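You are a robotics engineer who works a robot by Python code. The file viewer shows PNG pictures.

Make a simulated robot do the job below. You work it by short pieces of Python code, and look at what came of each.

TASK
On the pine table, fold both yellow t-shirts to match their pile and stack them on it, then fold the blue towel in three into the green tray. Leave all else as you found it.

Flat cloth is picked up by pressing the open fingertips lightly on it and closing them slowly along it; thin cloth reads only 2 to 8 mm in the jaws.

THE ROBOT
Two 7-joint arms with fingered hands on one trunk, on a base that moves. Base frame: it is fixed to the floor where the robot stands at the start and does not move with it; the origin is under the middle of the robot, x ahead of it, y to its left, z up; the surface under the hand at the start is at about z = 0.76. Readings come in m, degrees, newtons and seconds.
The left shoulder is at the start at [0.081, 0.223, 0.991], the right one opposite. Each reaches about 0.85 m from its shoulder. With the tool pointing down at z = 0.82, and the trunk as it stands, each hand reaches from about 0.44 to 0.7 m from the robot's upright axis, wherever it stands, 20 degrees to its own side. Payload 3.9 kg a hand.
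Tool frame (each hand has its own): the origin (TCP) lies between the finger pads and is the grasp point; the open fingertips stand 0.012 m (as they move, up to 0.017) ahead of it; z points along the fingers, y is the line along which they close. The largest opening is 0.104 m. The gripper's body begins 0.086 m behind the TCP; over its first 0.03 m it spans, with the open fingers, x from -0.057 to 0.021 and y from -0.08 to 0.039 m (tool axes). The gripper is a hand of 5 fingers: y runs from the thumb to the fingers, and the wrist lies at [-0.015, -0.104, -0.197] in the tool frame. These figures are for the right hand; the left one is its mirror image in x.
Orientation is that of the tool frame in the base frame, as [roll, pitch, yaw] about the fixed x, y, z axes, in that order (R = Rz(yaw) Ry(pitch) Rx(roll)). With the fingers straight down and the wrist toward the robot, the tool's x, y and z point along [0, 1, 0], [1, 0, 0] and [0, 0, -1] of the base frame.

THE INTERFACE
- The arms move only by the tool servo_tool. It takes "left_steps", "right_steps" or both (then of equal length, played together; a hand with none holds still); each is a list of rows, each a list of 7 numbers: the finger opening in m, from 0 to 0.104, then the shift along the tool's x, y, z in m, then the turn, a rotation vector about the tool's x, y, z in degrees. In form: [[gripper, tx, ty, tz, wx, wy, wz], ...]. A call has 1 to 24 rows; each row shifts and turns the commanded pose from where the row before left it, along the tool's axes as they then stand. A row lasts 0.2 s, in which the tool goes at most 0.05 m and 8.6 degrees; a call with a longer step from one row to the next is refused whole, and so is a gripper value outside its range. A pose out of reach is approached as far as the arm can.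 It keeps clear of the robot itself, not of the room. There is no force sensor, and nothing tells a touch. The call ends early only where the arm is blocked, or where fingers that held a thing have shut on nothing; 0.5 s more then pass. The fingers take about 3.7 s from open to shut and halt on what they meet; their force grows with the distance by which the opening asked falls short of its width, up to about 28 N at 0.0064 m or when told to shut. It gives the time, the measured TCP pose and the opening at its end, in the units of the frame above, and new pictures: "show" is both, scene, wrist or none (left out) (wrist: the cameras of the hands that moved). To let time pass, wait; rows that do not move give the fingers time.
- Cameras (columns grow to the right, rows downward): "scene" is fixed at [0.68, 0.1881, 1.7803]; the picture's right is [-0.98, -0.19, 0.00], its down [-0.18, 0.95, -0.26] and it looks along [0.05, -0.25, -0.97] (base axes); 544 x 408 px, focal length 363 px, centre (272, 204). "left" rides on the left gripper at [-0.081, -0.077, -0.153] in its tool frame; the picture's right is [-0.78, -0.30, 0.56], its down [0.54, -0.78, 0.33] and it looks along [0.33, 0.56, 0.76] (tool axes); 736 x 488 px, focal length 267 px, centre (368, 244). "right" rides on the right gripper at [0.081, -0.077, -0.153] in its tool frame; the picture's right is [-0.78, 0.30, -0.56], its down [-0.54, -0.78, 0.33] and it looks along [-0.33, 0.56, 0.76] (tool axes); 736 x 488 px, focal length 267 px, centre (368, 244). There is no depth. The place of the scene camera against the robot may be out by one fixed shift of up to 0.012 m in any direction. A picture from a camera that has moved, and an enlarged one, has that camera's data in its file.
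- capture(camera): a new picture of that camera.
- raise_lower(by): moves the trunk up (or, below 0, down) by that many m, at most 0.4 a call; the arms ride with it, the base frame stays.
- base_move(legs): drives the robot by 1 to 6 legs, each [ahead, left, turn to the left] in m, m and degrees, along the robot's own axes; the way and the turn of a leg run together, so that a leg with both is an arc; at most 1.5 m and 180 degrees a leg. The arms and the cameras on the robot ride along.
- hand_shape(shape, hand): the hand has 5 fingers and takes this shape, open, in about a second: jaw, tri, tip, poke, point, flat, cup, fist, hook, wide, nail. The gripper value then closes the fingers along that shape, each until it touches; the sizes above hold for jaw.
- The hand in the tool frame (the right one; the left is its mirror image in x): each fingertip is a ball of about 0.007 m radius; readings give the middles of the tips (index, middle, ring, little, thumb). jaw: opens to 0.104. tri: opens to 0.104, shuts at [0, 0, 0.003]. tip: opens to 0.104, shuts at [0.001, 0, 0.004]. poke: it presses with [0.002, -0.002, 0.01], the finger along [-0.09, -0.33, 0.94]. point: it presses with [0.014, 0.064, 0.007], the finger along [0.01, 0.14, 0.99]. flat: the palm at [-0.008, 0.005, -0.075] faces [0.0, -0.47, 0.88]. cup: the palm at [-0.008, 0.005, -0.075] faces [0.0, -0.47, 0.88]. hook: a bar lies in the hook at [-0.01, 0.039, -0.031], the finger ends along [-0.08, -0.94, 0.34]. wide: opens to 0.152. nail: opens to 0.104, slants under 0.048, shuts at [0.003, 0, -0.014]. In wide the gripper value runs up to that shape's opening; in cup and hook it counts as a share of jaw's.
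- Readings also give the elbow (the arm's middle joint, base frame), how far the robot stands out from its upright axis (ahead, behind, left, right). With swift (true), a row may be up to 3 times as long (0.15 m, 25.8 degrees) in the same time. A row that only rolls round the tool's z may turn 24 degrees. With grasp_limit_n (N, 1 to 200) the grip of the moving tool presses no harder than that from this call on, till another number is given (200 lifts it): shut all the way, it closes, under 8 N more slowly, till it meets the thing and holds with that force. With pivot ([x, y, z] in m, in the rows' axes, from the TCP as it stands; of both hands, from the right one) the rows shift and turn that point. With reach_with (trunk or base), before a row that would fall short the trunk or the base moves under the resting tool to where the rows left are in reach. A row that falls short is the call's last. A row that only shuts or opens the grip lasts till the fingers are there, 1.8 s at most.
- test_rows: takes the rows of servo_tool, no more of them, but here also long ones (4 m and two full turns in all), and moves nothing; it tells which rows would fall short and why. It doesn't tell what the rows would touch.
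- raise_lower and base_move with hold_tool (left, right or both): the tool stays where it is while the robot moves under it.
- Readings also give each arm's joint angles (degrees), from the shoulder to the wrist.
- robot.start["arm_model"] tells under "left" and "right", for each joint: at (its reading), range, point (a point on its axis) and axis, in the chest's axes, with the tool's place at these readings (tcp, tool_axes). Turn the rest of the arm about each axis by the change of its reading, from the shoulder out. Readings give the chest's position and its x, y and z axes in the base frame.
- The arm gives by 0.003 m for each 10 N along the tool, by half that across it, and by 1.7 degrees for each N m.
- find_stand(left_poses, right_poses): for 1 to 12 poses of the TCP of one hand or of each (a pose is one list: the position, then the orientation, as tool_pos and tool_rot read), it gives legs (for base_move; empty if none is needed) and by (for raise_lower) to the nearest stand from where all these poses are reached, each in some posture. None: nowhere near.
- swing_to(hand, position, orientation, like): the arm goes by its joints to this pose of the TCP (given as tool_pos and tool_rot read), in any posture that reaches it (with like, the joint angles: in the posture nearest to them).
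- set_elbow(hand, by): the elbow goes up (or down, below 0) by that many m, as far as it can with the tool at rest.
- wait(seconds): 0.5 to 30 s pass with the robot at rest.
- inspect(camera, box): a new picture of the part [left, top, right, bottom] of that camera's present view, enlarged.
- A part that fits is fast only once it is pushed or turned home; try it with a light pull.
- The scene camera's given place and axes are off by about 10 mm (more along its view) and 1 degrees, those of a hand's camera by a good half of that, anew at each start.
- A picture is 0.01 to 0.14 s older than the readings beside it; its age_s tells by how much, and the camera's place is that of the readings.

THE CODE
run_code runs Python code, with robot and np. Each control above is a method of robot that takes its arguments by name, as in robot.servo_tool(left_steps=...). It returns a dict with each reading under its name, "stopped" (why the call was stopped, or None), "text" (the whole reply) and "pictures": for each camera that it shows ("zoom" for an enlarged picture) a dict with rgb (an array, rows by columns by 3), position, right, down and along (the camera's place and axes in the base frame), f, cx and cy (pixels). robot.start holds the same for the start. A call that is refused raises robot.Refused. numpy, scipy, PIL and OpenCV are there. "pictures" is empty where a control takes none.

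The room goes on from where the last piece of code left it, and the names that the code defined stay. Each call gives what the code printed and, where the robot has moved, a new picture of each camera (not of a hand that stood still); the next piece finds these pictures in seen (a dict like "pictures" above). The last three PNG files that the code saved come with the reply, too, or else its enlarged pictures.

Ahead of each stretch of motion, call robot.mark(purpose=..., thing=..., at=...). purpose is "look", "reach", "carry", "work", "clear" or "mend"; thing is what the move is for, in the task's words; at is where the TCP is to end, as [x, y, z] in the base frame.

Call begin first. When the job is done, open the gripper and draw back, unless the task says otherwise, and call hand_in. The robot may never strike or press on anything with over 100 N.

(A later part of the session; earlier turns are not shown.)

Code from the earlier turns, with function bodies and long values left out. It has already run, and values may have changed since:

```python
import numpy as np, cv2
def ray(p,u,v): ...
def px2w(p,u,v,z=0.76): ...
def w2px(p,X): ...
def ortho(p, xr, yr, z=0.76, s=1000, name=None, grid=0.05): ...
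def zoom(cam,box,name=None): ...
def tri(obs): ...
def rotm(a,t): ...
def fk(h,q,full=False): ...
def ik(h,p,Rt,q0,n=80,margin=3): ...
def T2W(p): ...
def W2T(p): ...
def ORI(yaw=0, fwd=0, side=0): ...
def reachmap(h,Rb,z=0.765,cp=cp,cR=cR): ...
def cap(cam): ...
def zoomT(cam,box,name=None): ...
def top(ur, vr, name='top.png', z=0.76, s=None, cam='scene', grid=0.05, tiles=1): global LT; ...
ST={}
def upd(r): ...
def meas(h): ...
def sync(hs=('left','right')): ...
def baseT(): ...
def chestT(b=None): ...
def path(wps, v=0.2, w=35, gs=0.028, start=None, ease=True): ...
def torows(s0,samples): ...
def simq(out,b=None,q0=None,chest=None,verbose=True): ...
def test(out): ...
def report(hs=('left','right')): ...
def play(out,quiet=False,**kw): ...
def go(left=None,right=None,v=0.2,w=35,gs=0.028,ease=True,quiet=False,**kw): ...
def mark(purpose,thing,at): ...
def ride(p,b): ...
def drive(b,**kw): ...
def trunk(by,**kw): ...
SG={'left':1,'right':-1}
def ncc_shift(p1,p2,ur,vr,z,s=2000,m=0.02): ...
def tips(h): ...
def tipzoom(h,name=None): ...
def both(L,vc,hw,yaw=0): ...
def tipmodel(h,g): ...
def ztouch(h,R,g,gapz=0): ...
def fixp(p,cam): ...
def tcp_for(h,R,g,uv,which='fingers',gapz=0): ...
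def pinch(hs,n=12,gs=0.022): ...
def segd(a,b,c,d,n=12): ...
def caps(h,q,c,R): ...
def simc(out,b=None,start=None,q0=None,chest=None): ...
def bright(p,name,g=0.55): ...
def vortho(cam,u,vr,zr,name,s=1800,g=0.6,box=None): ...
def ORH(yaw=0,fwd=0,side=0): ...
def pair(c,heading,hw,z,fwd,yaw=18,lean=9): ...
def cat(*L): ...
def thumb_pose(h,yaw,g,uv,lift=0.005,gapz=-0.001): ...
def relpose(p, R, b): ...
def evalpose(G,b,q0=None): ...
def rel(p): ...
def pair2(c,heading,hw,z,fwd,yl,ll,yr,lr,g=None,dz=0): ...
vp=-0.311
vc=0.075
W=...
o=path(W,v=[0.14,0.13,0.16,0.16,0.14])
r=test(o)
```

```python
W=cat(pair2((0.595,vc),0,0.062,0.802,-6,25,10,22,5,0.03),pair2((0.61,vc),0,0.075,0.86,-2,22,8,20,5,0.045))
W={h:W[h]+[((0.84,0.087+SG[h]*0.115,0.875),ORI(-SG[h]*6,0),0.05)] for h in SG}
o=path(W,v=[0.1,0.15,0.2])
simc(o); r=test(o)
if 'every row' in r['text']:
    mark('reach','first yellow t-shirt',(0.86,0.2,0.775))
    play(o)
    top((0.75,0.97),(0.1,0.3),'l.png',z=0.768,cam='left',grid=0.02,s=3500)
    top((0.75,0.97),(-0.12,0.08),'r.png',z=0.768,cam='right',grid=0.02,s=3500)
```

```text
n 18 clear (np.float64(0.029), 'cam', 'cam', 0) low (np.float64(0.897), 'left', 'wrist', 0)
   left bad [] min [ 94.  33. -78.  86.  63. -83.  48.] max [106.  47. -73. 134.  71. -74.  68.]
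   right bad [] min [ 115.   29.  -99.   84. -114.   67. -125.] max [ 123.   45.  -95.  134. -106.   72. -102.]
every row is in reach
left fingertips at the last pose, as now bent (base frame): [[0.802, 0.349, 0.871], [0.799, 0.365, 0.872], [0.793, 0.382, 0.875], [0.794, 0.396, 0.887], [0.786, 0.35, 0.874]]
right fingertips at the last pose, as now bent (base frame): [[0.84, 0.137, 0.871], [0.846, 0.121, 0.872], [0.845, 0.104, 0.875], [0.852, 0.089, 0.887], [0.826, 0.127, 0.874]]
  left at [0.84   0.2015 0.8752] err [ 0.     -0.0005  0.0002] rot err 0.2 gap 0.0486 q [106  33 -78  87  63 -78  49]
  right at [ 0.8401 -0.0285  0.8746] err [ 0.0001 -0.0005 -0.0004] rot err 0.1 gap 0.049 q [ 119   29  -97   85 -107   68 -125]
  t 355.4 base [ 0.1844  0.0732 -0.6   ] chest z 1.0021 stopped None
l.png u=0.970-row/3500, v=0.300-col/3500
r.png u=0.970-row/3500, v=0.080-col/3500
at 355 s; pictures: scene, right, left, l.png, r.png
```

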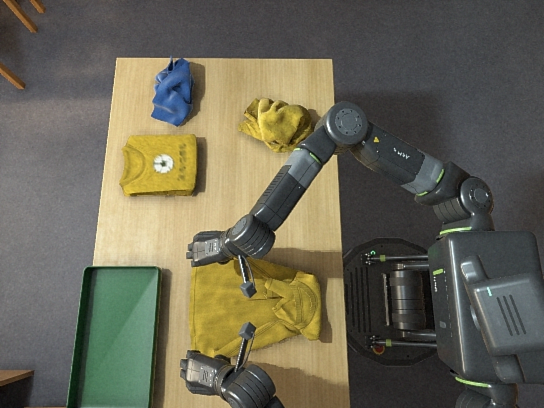

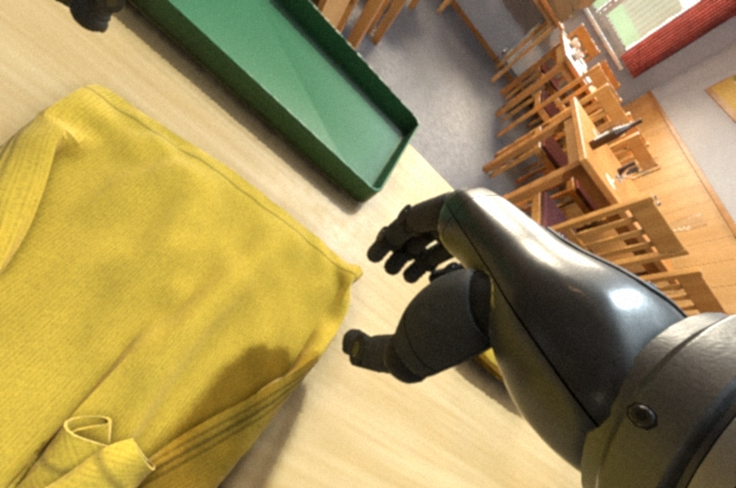

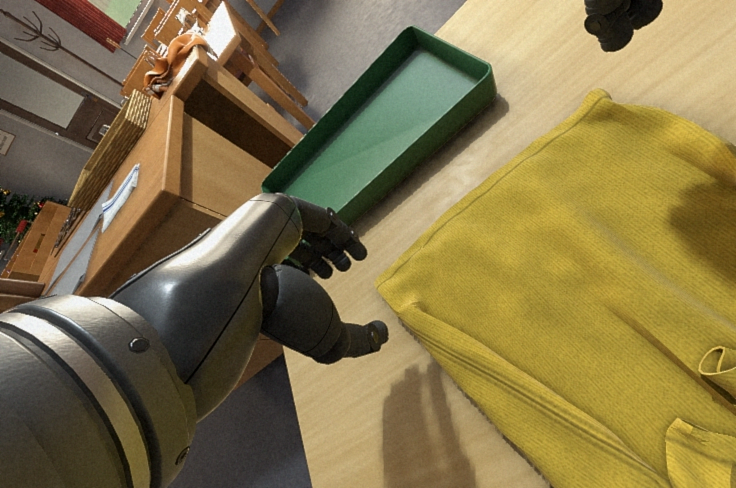

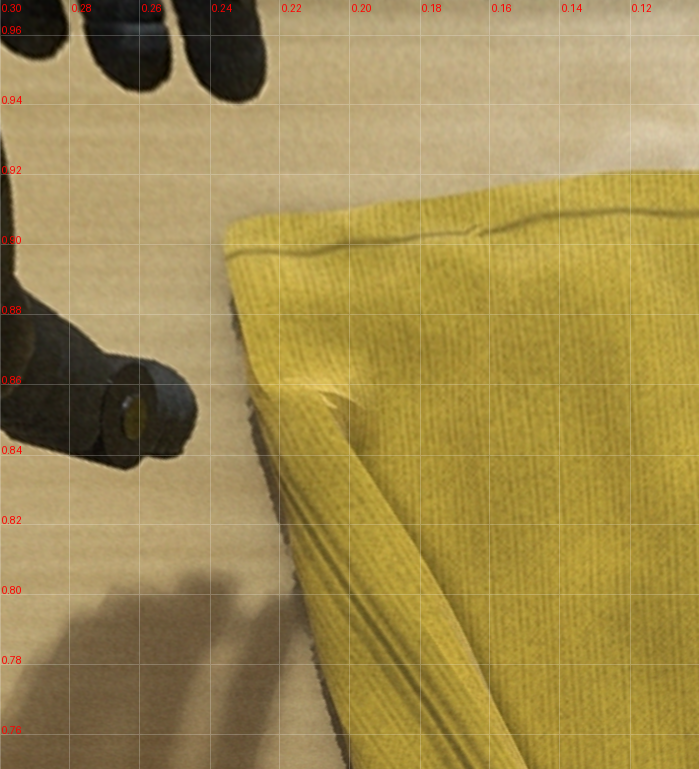

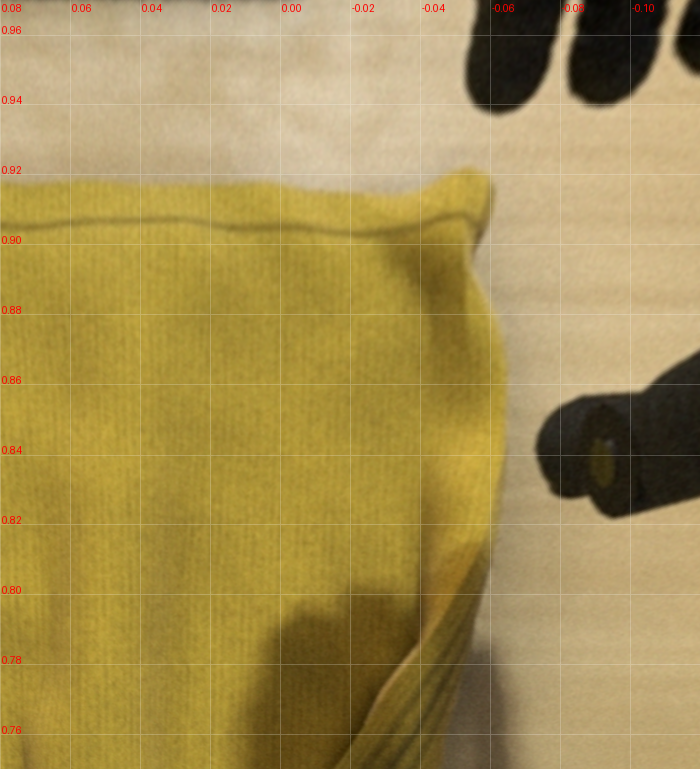

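```python
Rl=ORH(0,2,0); Rr=ORH(0,2,0)
G={'left':(tcp_for('left',Rl,0.048,(0.893,0.211),'fingers',-0.002),Rl,0.048),'right':(tcp_for('right',Rr,0.048,(0.898,-0.037),'fingers',-0.002),Rr,0.048)}
print(G['left'][0],G['right'][0])
o=path({h:[(G[h][0]+[0,0,0.025],G[h][1],0.048),G[h]] for h in SG},v=[0.15,0.06])
simc(o); r=test(o)
if 'every row' in r['text']:
    play(o); pinch(['left','right'],n=12)
    tipzoom('left','l.png'); tipzoom('right','r.png')
```

```text
[0.8614 0.2085 0.7706] [ 0.8664 -0.0345  0.7706]
n 6 clear (np.float64(0.037), 'cam', 'cam', 3) low (np.float64(0.866), 'left', 'wrist', 5)
   left bad [] min [ 97.  32. -83.  85.  51. -76.  50.] max [104.  33. -79.  86.  61. -69.  58.]
   right bad [] min [ 109.   26. -103.   81. -120.   60. -124.] max [ 117.   28.  -98.   84. -109.   66. -114.]
every row is in reach
left fingertips at the last pose, as now bent (base frame): [[0.841, 0.364, 0.767], [0.838, 0.381, 0.767], [0.834, 0.397, 0.771], [0.834, 0.412, 0.783], [0.777, 0.358, 0.766]]
right fingertips at the last pose, as now bent (base frame): [[0.889, 0.138, 0.767], [0.892, 0.122, 0.767], [0.895, 0.105, 0.771], [0.899, 0.092, 0.783], [0.826, 0.121, 0.766]]
  left at [0.8612 0.2074 0.7741] err [-0.0002 -0.0011  0.0035] rot err 0.2 gap 0.0485 q [ 98  32 -84  85  52 -69  58]
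  right at [ 0.8666 -0.0343  0.7736] err [0.0002 0.0002 0.003 ] rot err 0.2 gap 0.0483 q [ 109   26 -102   81 -120   60 -114]
  t 357.0 base [ 0.1844  0.0732 -0.6   ] chest z 1.0026 stopped None
  left at [0.8621 0.2076 0.7725] err [ 0.0008 -0.0009  0.0019] rot err 0.1 gap 0.0142 q [ 98  32 -84  85  51 -69  59]
  right at [ 0.8674 -0.0351  0.7716] err [ 0.001  -0.0006  0.001 ] rot err 0.1 gap 0.0133 q [ 109   27 -102   82 -120   60 -114]
  t 360.8 base [ 0.1844  0.0732 -0.6   ] chest z 1.0021 stopped None
[[-0.0061, 0.0128, 0.0035], [0.0109, 0.0132, 0.0022], [-0.0005, -0.0054, 0.0001]]
[[0.006, 0.0117, 0.0023], [-0.0092, 0.0129, 0.0033], [0.0009, -0.0045, 0.0]]
at 361 s; pictures: scene, right, left, l.png, r.png
```

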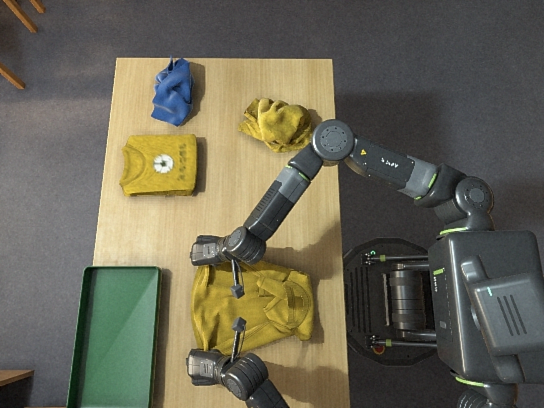

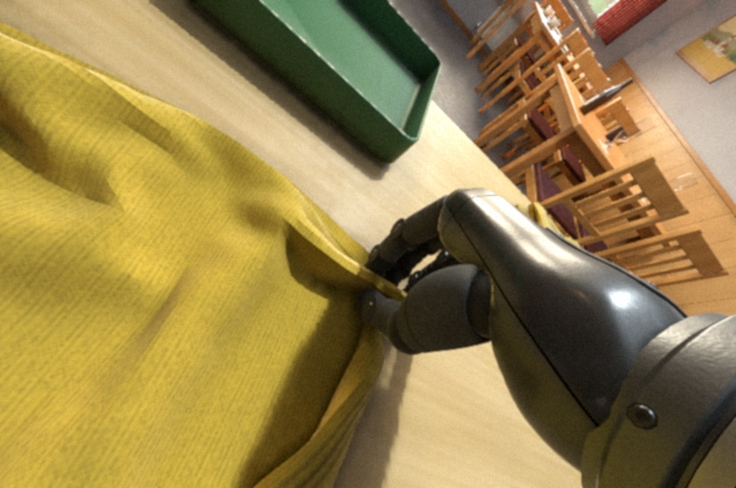

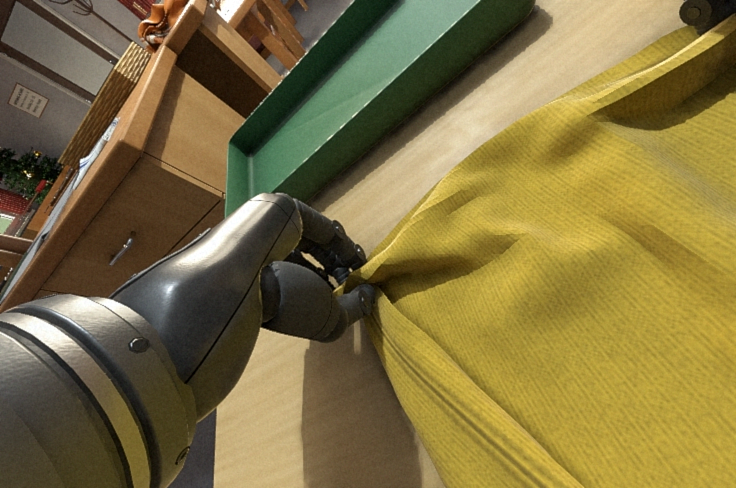

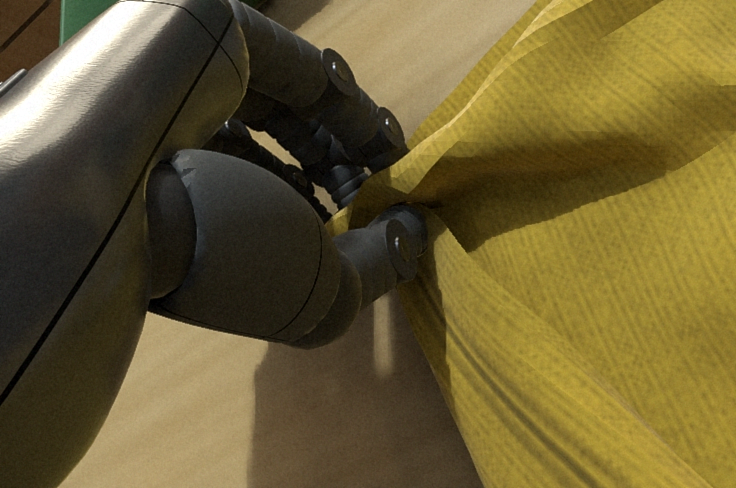

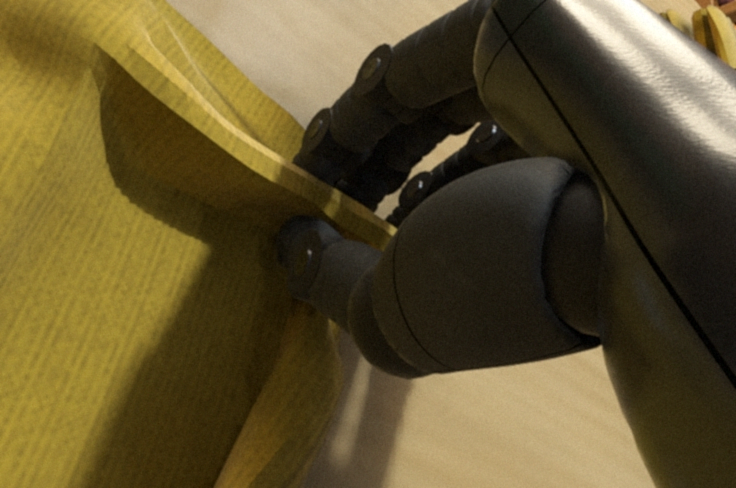

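```python
vc,hw=0.087,0.124
o=path(both([(0.85,0.87,5,None),(0.84,1.05,15,None),(0.90,1.24,30,None)],vc,hw),v=[0.12,0.2,0.2])
simc(o); r=test(o)
if 'every row' in r['text']:
    mark('work','first yellow t-shirt',(0.9,vc,1.24))
    play(o)
    p=cap('scene'); c=w2px(p,np.r_[0.9,vc,0.95]); zoomT('scene',[c[0]-100,c[1]-85,c[0]+100,c[1]+65],'s.png')
    vortho('left',0.9,(-0.2,0.37),(0.72,1.28),'l.png',s=1500); vortho('right',0.9,(-0.2,0.37),(0.72,1.28),'r.png',s=1500)
```

```text
n 15 clear (np.float64(0.038), 'cam', 'cam', 0) low (np.float64(0.874), 'left', 'wrist', 0)
   left bad [] min [ 98.  17. -84.  53.  51. -85.  34.] max [135.  34. -71.  91.  60. -69.  59.]
   right bad [] min [ 110.   14. -102.   50. -120.   61. -142.] max [ 142.   30.  -87.   89. -110.   76. -114.]
every row is in reach
left fingertips at the last pose, as now bent (base frame): [[0.859, 0.369, 1.243], [0.856, 0.386, 1.244], [0.849, 0.402, 1.244], [0.842, 0.415, 1.256], [0.842, 0.371, 1.237]]
right fingertips at the last pose, as now bent (base frame): [[0.901, 0.138, 1.243], [0.905, 0.122, 1.243], [0.904, 0.104, 1.245], [0.903, 0.088, 1.256], [0.887, 0.13, 1.238]]
  left at [0.9002 0.2104 1.2397] err [ 0.0002 -0.0006 -0.0003] rot err 0.3 gap 0.0125 q [136  17 -70  53  58 -76  34]
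  right at [ 0.8997 -0.0377  1.2401] err [-0.0003 -0.0007  0.0001] rot err 0.2 gap 0.0131 q [ 143   15  -87   51 -110   69 -141]
  t 364.3 base [ 0.1844  0.0732 -0.6   ] chest z 1.0017 stopped None
at 365 s; pictures: scene, right, left, s.png, l.png, r.png
```

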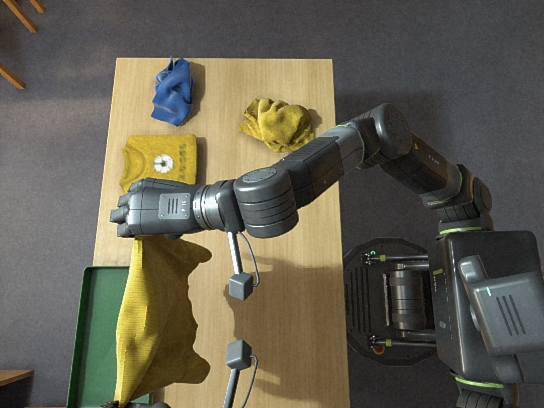

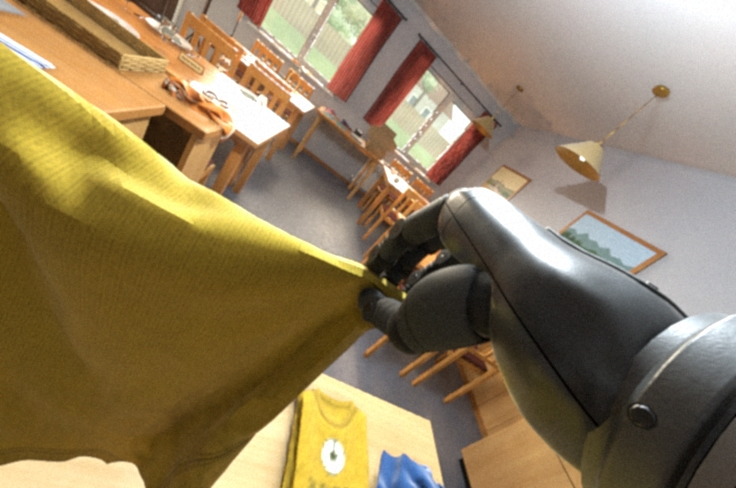

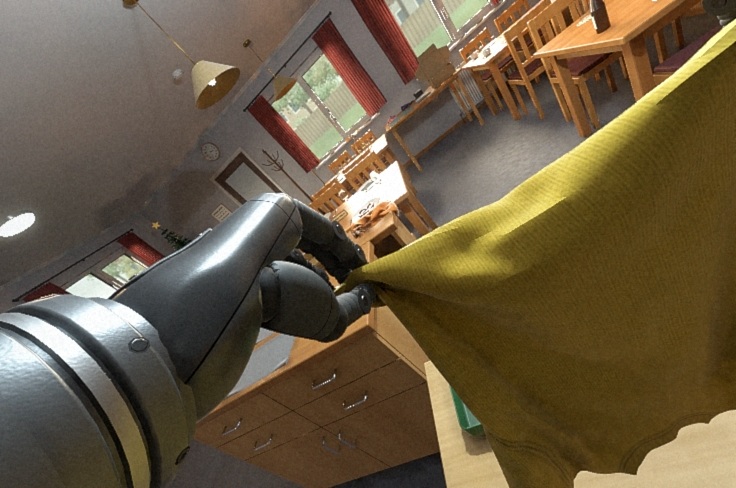

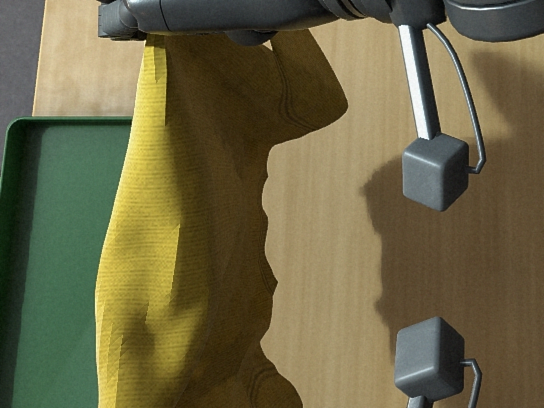

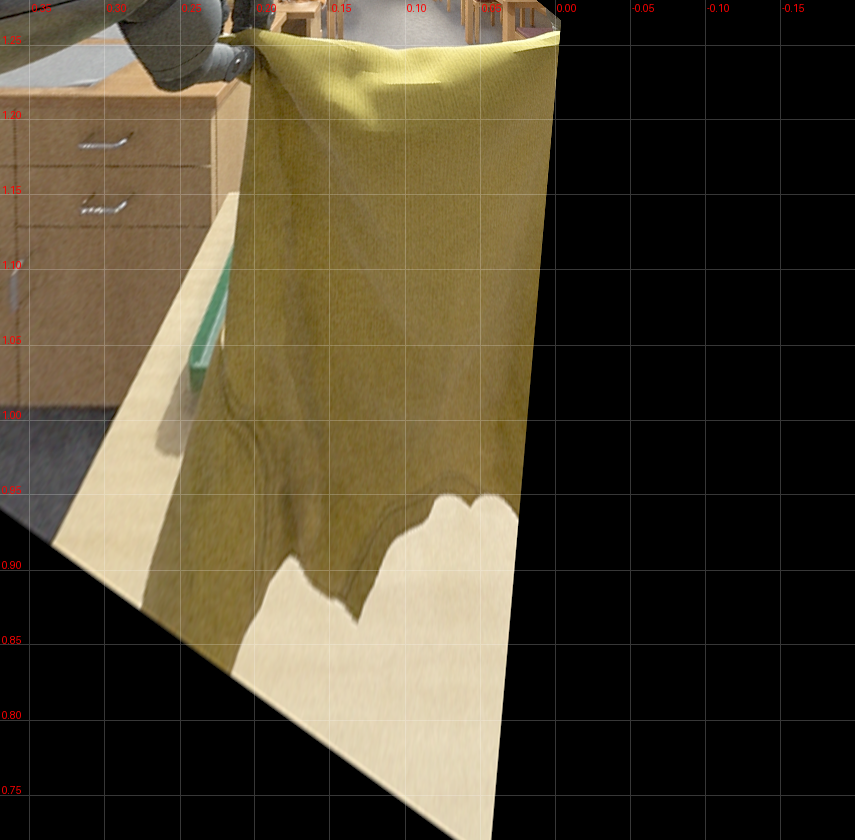

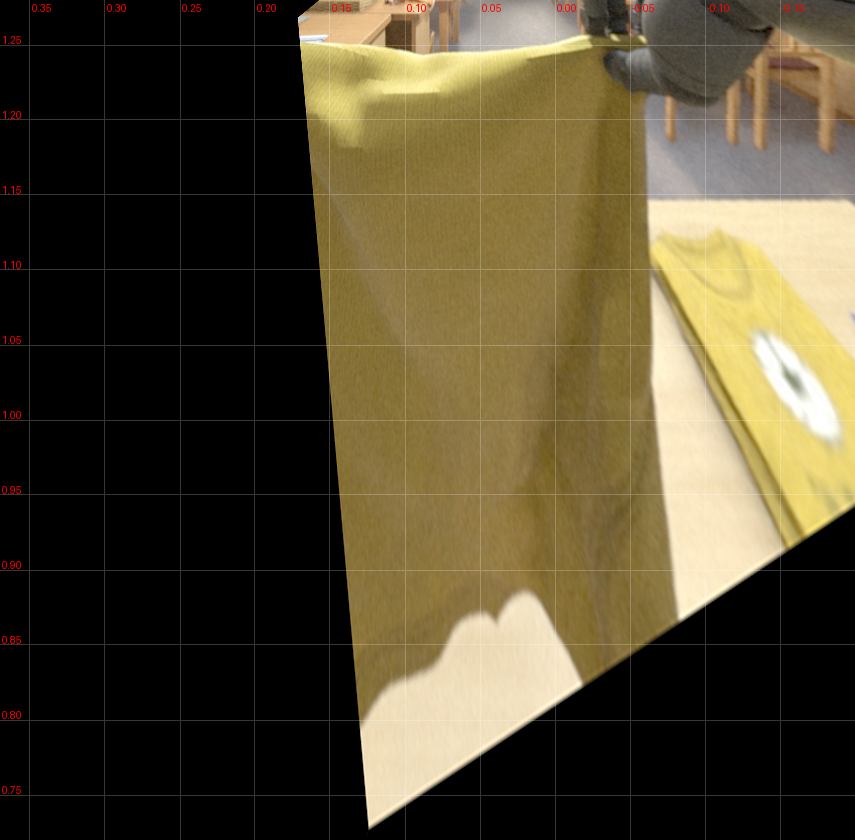

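```python
o=path(both([(0.955,1.19,33,None),(0.91,1.145,30,None),(0.78,1.02,22,None),(0.67,0.91,8,None),(0.615,0.85,-4,None)],vc,hw),v=[0.15,0.14,0.17,0.17,0.14])
simc(o); r=test(o)
if 'every row' in r['text']:
    mark('work','first yellow t-shirt',(0.55,vc,0.85))
    play(o,quiet=True); drive((0.11,0.075,0)); report()
    top((0.45,1.05),(-0.25,0.35),'top.png',z=0.77,tiles=2)
```

```text
n 19 clear (np.float64(0.042), 'cam', 'cam', 0) low (np.float64(0.953), 'left', 'wrist', 18)
   left bad [] min [106.  14. -77.  46.  52. -97.  32.] max [134.  47. -70. 135.  67. -65.  85.]
   right bad [] min [ 125.   11.  -98.   43. -119.   59. -143.] max [ 141.   42.  -87.  133. -108.   85.  -87.]
every row is in reach
left fingertips at the last pose, as now bent (base frame): [[0.578, 0.317, 0.846], [0.575, 0.333, 0.846], [0.569, 0.35, 0.849], [0.569, 0.364, 0.861], [0.561, 0.319, 0.85]]
right fingertips at the last pose, as now bent (base frame): [[0.622, 0.086, 0.845], [0.626, 0.07, 0.845], [0.626, 0.052, 0.848], [0.632, 0.038, 0.86], [0.607, 0.078, 0.849]]
base [0.1044 0.0753 0.2   ] None
  left at [0.5389 0.2152 0.8493] err [0. 0. 0.] rot err 0.0 gap 0.0106 q [107  47 -78 135  68 -97  85]
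  right at [ 0.5409 -0.0318  0.8487] err [0. 0. 0.] rot err 0.0 gap 0.013 q [ 126   42  -99  134 -108   84  -87]
  t 374.5 base [0.1044 0.0753 0.2   ] chest z 1.0014 stopped None
top.png u=1.050-row/1667, v=0.350-col/1667
at 375 s; pictures: scene, right, left, top.png
```

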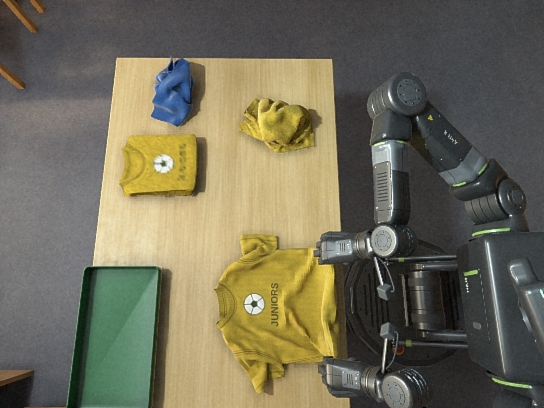

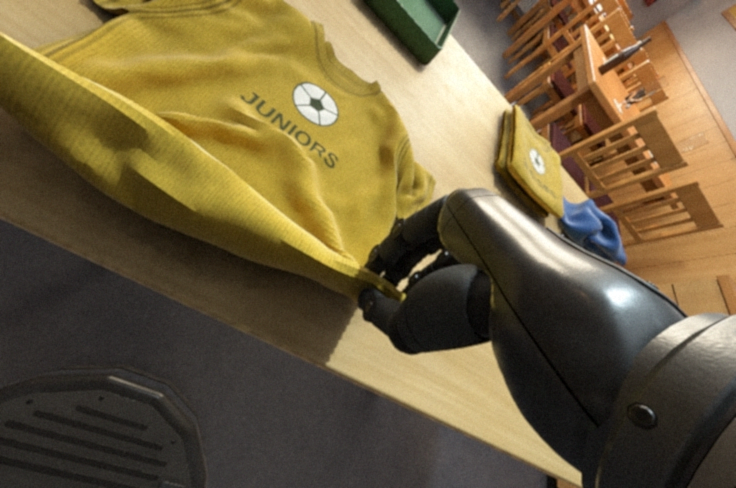

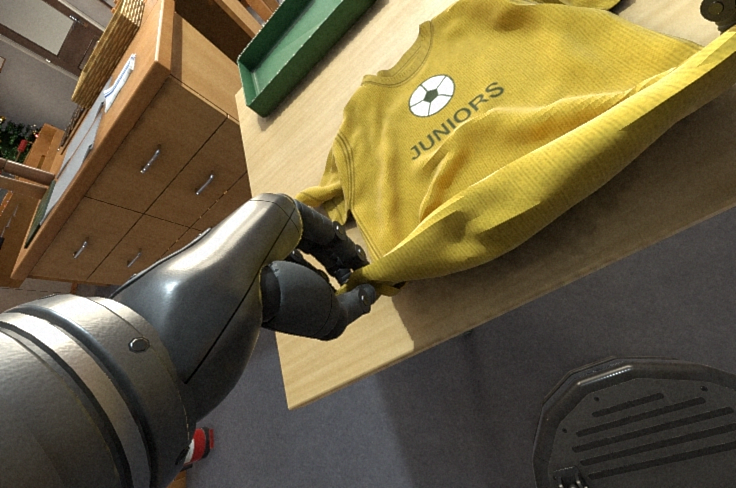

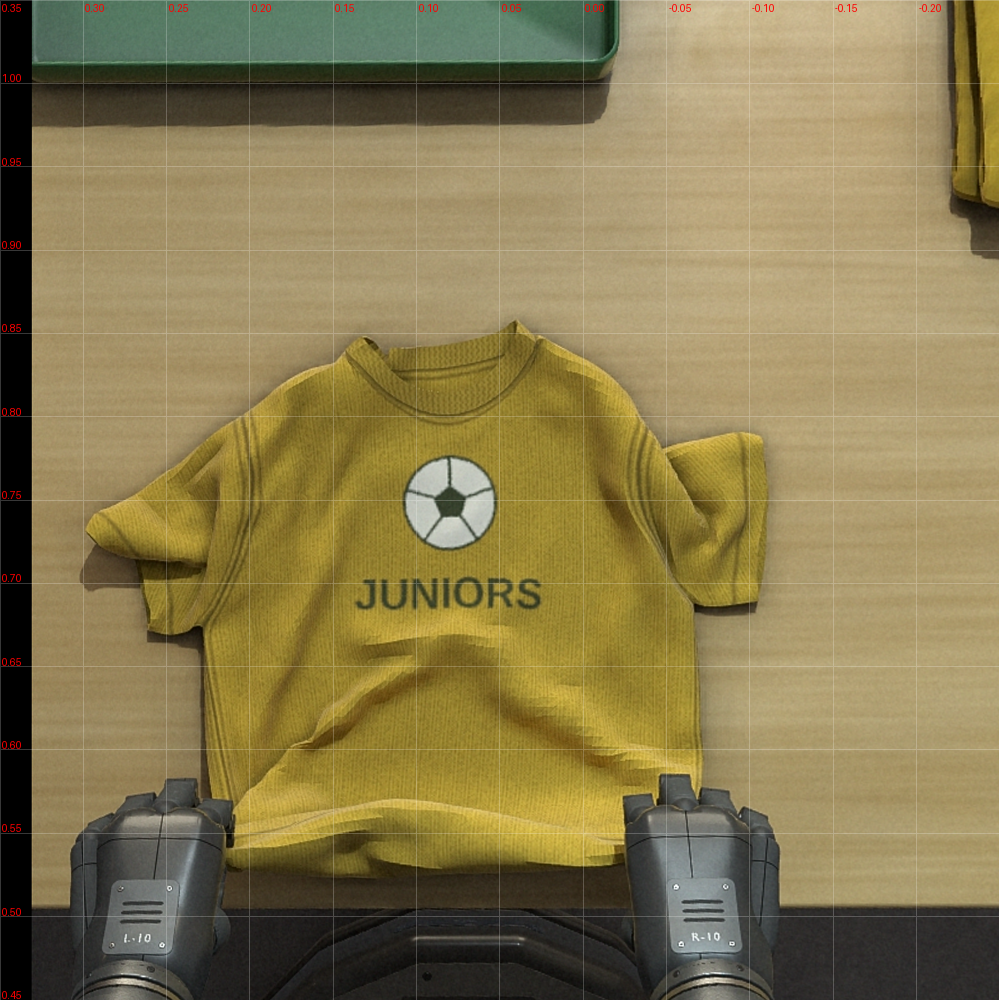

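```python
vc=0.088
o=path(both([(0.505,0.795,-14,None)],vc,hw),v=0.12); 
o2=path({h:[(None,None,0.035),((0.52,vc+SG[h]*0.124,0.845),ORI(0,-10),0.048),((0.62,0.08+SG[h]*0.125,0.85),ORI(0,0),0.048)] for h in SG},v=0.15,start={h:o[h][-1] for h in SG})
oo={h:o[h]+o2[h] for h in SG}
simc(oo); r=test(oo)
if 'every row' in r['text']:
    mark('work','first yellow t-shirt',(0.505,vc,0.795)); play(o,quiet=True)
    mark('reach','first yellow t-shirt',(0.63,0.2,0.775)); play(o2)
    top((0.45,0.9),(-0.2,0.35),'top.png',z=0.77,tiles=2)
    top((0.52,0.76),(0.1,0.32),'l.png',z=0.768,cam='left',grid=0.02,s=3200)
    top((0.52,0.76),(-0.14,0.08),'r.png',z=0.768,cam='right',grid=0.02,s=3200)
```

```text
n 16 clear (np.float64(0.042), 'cam', 'cam', 1) low (np.float64(0.906), 'left', 'wrist', 8)
   left bad [] min [101.  43. -82. 121.  60. -97.  76.] max [107.  47. -78. 136.  74. -90.  86.]
   right bad [] min [ 120.   42. -102.  121. -114.   78.  -97.] max [ 126.   43.  -98.  135. -101.   84.  -86.]
every row is in reach
left fingertips at the last pose, as now bent (base frame): [[0.584, 0.313, 0.847], [0.581, 0.329, 0.847], [0.573, 0.345, 0.85], [0.573, 0.36, 0.862], [0.566, 0.315, 0.849]]
right fingertips at the last pose, as now bent (base frame): [[0.628, 0.078, 0.847], [0.632, 0.063, 0.847], [0.632, 0.045, 0.85], [0.637, 0.03, 0.862], [0.613, 0.071, 0.85]]
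  left at [0.6191 0.2051 0.8506] err [-0.0009  0.0001  0.0006] rot err 0.2 gap 0.0469 q [106  43 -80 122  60 -90  76]
  right at [ 0.6193 -0.045   0.8503] err [-0.0007  0.      0.0003] rot err 0.2 gap 0.0464 q [ 123   42 -100  122 -114   79  -97]
  t 380.5 base [0.1044 0.0753 0.2   ] chest z 1.0012 stopped None
top.png u=0.900-row/2000, v=0.350-col/2000
l.png u=0.760-row/3200, v=0.320-col/3200
r.png u=0.760-row/3200, v=0.080-col/3200
at 380 s; pictures: scene, right, left, top.png, l.png, r.png
```

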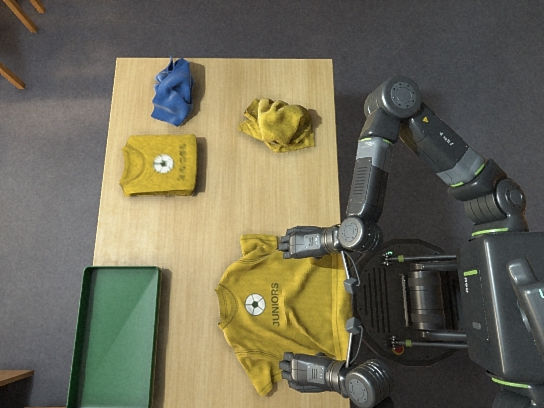

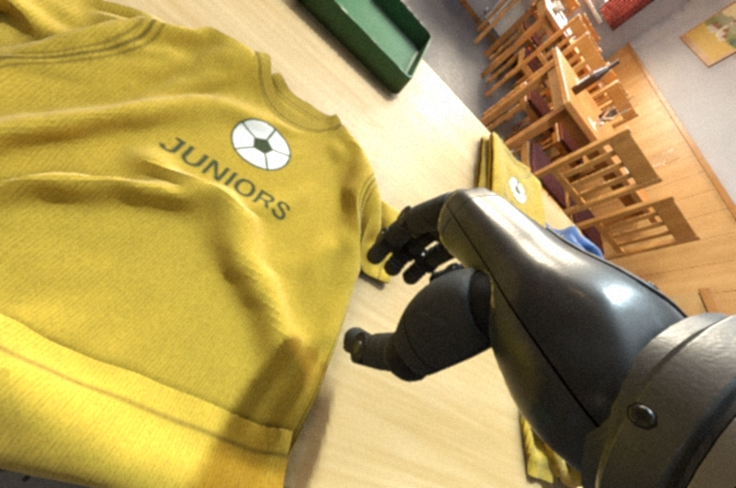

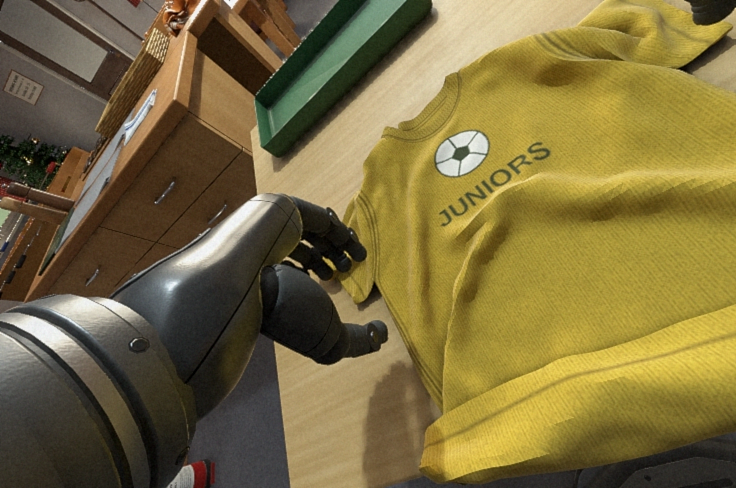

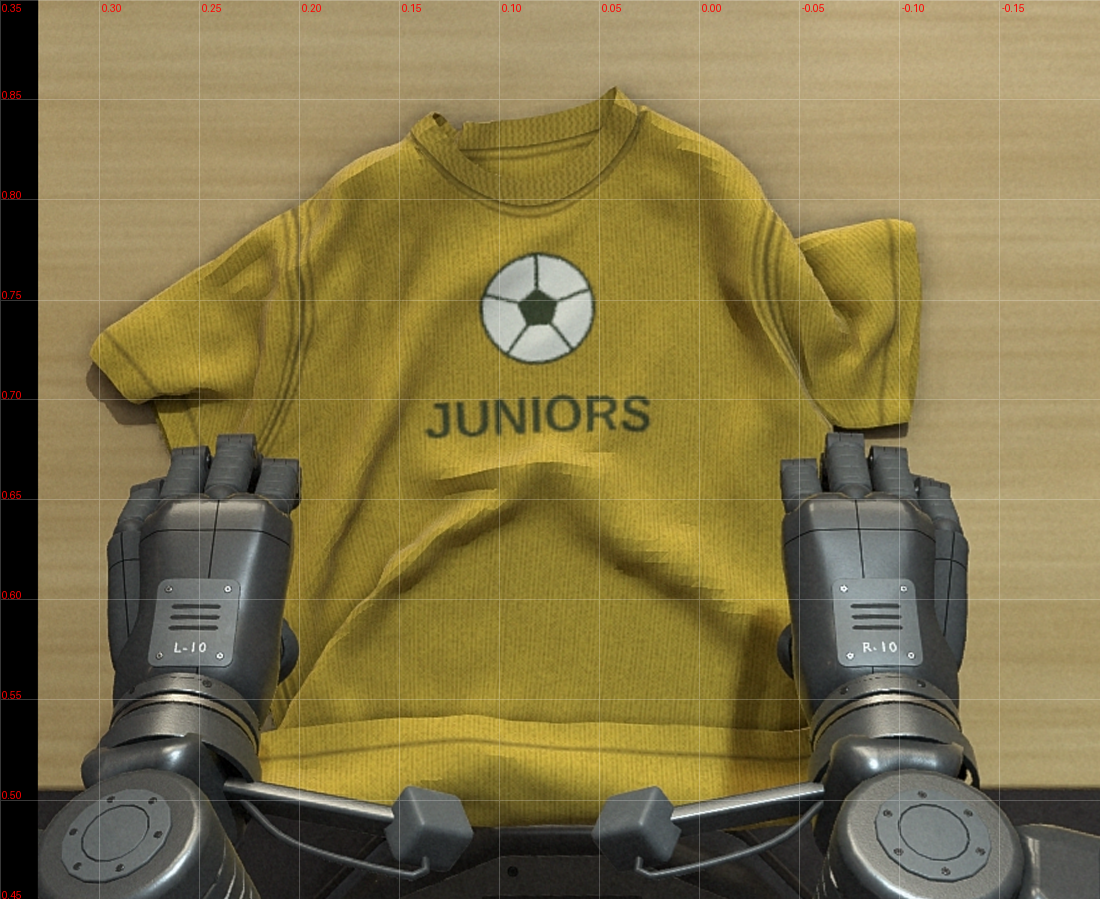

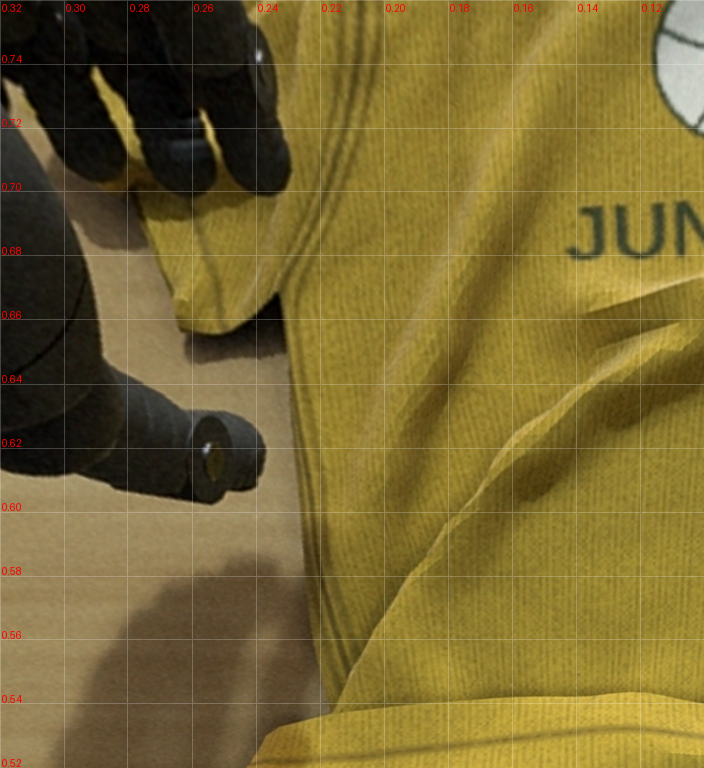

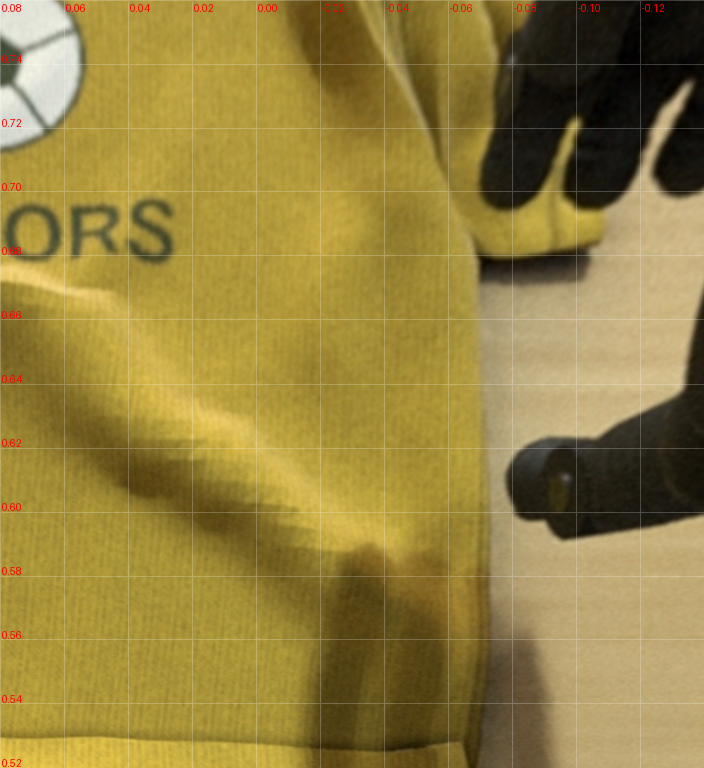

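```python
Rl=ORH(0,2,0); Rr=ORH(0,2,0)
G={'left':(tcp_for('left',Rl,0.046,(0.627,0.203),'mid',-0.002),Rl,0.046),'right':(tcp_for('right',Rr,0.046,(0.643,-0.047),'mid',-0.002),Rr,0.046)}
o=path({h:[(G[h][0]+[0,0,0.025],G[h][1],0.046),G[h]] for h in SG},v=[0.15,0.06])
simc(o); r=test(o)
if 'every row' in r['text']:
    play(o); pinch(['left','right'],n=12)
    vc,hw=0.078,0.130
    o=path(both([(0.64,0.86,4,None),(0.68,0.98,10,None),(0.80,1.06,18,None)],vc,hw),v=[0.12,0.18,0.18])
    simc(o); r=test(o)
    if 'every row' in r['text'] and min(ST['left_finger_gap'],ST['right_finger_gap'])>0.004:
        mark('work','first yellow t-shirt',(0.8,vc,1.06))
        play(o)
        p=cap('scene'); c=w2px(p,np.r_[0.8,vc,0.95]); zoomT('scene',[c[0]-100,c[1]-95,c[0]+100,c[1]+95],'s.png')
        vortho('left',0.79,(-0.15,0.33),(0.74,1.12),'l.png',s=1700); vortho('right',0.79,(-0.15,0.33),(0.74,1.12),'r.png',s=1700)
```

```text
n 6 clear (np.float64(0.044), 'cam', 'cam', 0) low (np.float64(0.866), 'left', 'wrist', 5)
   left bad [] min [ 97.  43. -87. 122.  46. -89.  77.] max [104.  43. -82. 122.  58. -83.  80.]
   right bad [] min [ 113.   41. -106.  119. -129.   72.  -97.] max [ 121.   42. -101.  121. -117.   77.  -92.]
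every row is in reach
left fingertips at the last pose, as now bent (base frame): [[0.61, 0.316, 0.768], [0.607, 0.332, 0.768], [0.603, 0.349, 0.772], [0.602, 0.363, 0.784], [0.547, 0.31, 0.767]]
right fingertips at the last pose, as now bent (base frame): [[0.67, 0.084, 0.768], [0.673, 0.067, 0.768], [0.676, 0.051, 0.771], [0.68, 0.036, 0.784], [0.61, 0.067, 0.767]]
  left at [0.6264 0.2028 0.7741] err [-0.0006 -0.0002  0.0035] rot err 0.1 gap 0.0466 q [ 97  43 -86 122  46 -85  80]
  right at [ 0.6424 -0.0474  0.7739] err [-0.0006 -0.0004  0.0033] rot err 0.2 gap 0.0462 q [ 114   41 -106  119 -128   72  -93]
  t 382.0 base [0.1044 0.0753 0.2   ] chest z 1.0022 stopped None
  left at [0.6269 0.2029 0.7727] err [-0.0001 -0.0001  0.0021] rot err 0.1 gap 0.0115 q [ 96  43 -86 122  46 -84  80]
  right at [ 0.6428 -0.0478  0.7726] err [-0.0002 -0.0008  0.002 ] rot err 0.1 gap 0.0083 q [ 114   41 -106  119 -128   72  -92]
  t 386.3 base [0.1044 0.0753 0.2   ] chest z 1.0019 stopped None
[[-0.0064, 0.0117, 0.0021], [0.011, 0.0122, 0.0035], [-0.0016, -0.0035, 0.0005]]
[[0.0055, 0.0101, 0.0034], [-0.011, 0.0105, 0.0033], [0.0008, -0.0055, 0.0014]]
n 13 clear (np.float64(0.047), 'cam', 'cam', 0) low (np.float64(0.875), 'right', 'wrist', 0)
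   left bad [] min [ 97.  28. -86.  79.  47. -92.  49.] max [121.  44. -74. 122.  62. -80.  79.]
   right bad [] min [ 114.   29. -106.   79. -128.   70. -125.] max [ 134.   43.  -93.  120. -109.   79.  -93.]
every row is in reach
left fingertips at the last pose, as now bent (base frame): [[0.76, 0.349, 1.061], [0.757, 0.366, 1.061], [0.75, 0.382, 1.063], [0.745, 0.395, 1.075], [0.743, 0.351, 1.059]]
right fingertips at the last pose, as now bent (base frame): [[0.804, 0.105, 1.06], [0.807, 0.088, 1.061], [0.807, 0.07, 1.062], [0.807, 0.055, 1.075], [0.79, 0.097, 1.058]]
  left at [0.7989 0.2074 1.061 ] err [-0.0011 -0.0006  0.001 ] rot err 0.3 gap 0.0078 q [122  28 -74  80  58 -80  49]
  right at [ 0.7987 -0.0524  1.0611] err [-0.0013 -0.0004  0.0011] rot err 0.3 gap 0.0077 q [ 133   29  -93   80 -112   71 -125]
  t 389.8 base [0.1044 0.0753 0.2   ] chest z 1.001 stopped None
at 390 s; pictures: scene, right, left, s.png, l.png, r.png
```

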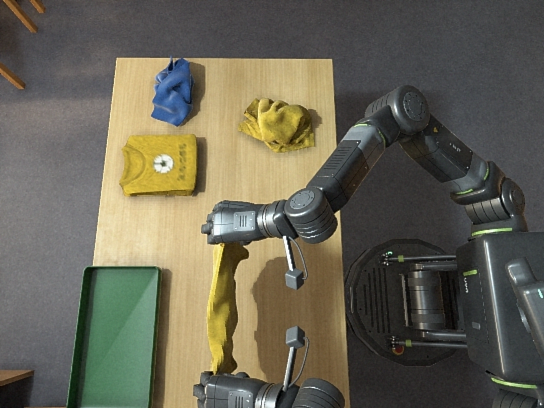

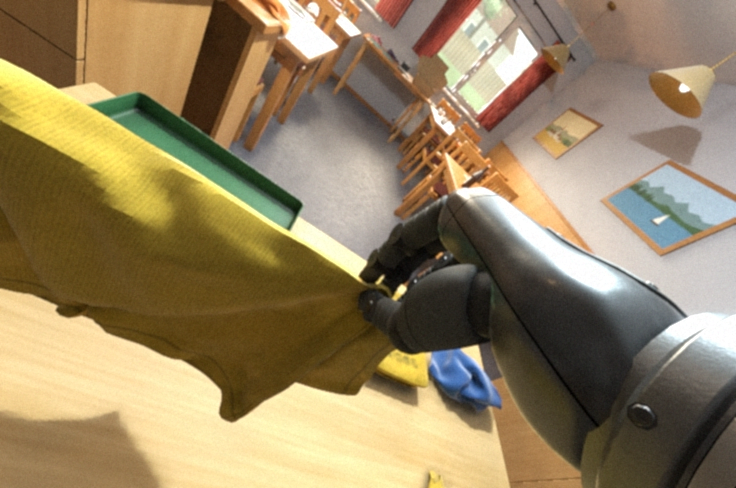

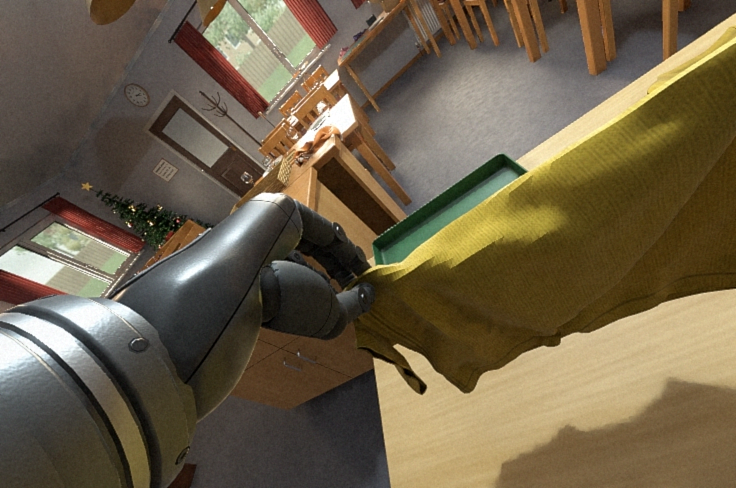

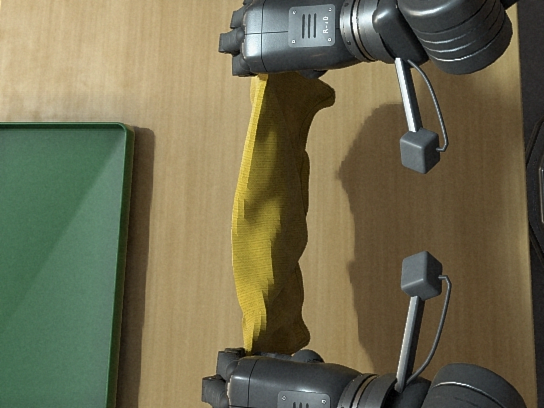

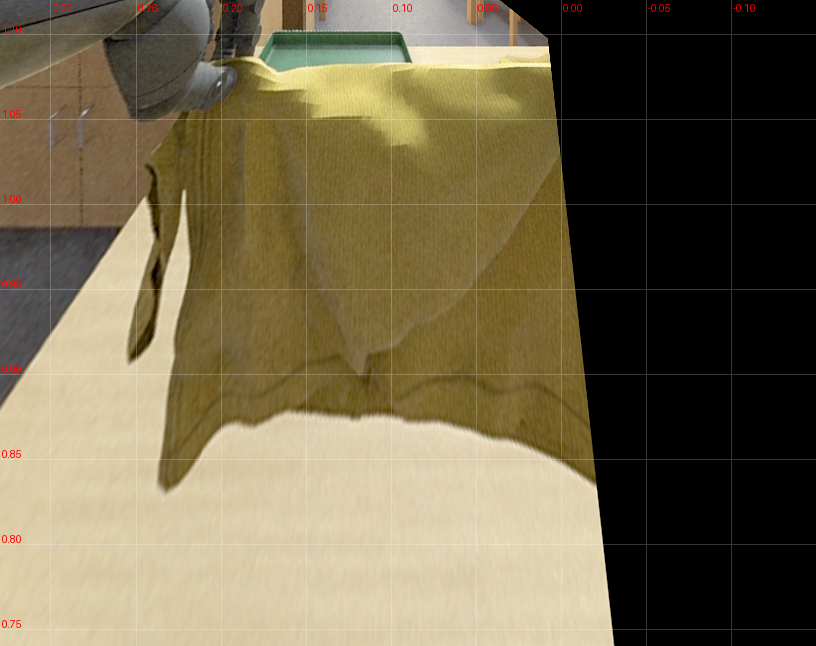

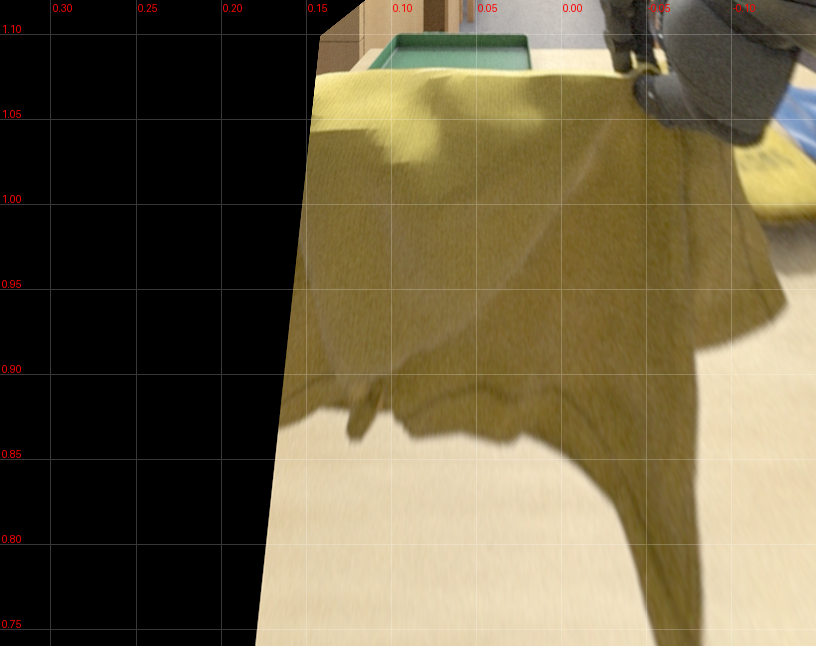

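```python
def P(c,hd,hw,z,f,y=0,l=0,g=None): return pair2(c,hd,hw,z,f,y,l,y,l,g)
W=cat(P((0.895,0.10),0,0.133,1.0,30,8,-6),P((0.83,0.11),-3,0.133,0.962,27,8,-7),P((0.76,0.12),-6,0.133,0.925,24,8,-6),P((0.67,0.135),-10,0.133,0.855,20,6,-3),P((0.605,0.145),-12,0.133,0.79,15,4,0))
o=path(W,v=[0.14,0.14,0.15,0.15,0.12])
simc(o); r=test(o)
if 'every row' in r['text']:
    mark('work','first yellow t-shirt',(0.605,0.145,0.79))
    play(o)
    top((0.48,0.98),(-0.2,0.35),'top.png',z=0.772,tiles=2)
```

```text
n 19 clear (np.float64(0.048), 'cam', 'cam', 6) low (np.float64(0.865), 'left', 'wrist', 18)
   left bad [] min [ 93.  25. -85.  68.  39. -76.  42.] max [120.  65. -76. 129.  56. -57.  61.]
   right bad [] min [ 112.   21. -105.   66. -139.   53. -130.] max [ 131.   29.  -94.  132. -113.  101.  -64.]
every row is in reach
left fingertips at the last pose, as now bent (base frame): [[0.582, 0.381, 0.789], [0.582, 0.397, 0.789], [0.579, 0.415, 0.793], [0.579, 0.429, 0.805], [0.566, 0.387, 0.788]]
right fingertips at the last pose, as now bent (base frame): [[0.575, 0.128, 0.789], [0.574, 0.111, 0.79], [0.571, 0.094, 0.791], [0.571, 0.08, 0.804], [0.561, 0.122, 0.788]]
  left at [0.6319 0.276  0.7901] err [-0.0007  0.0009  0.0001] rot err 0.1 gap 0.0077 q [ 92  65 -84 129  39 -58  61]
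  right at [0.5772 0.0157 0.79  ] err [-0.0002  0.0008  0.    ] rot err 0.4 gap 0.0074 q [ 114   24 -107  132 -138  100  -62]
  t 398.3 base [0.1044 0.0753 0.2   ] chest z 1.0023 stopped None
top.png u=0.980-row/2000, v=0.350-col/2000
at 398 s; pictures: scene, right, left, top.png
```

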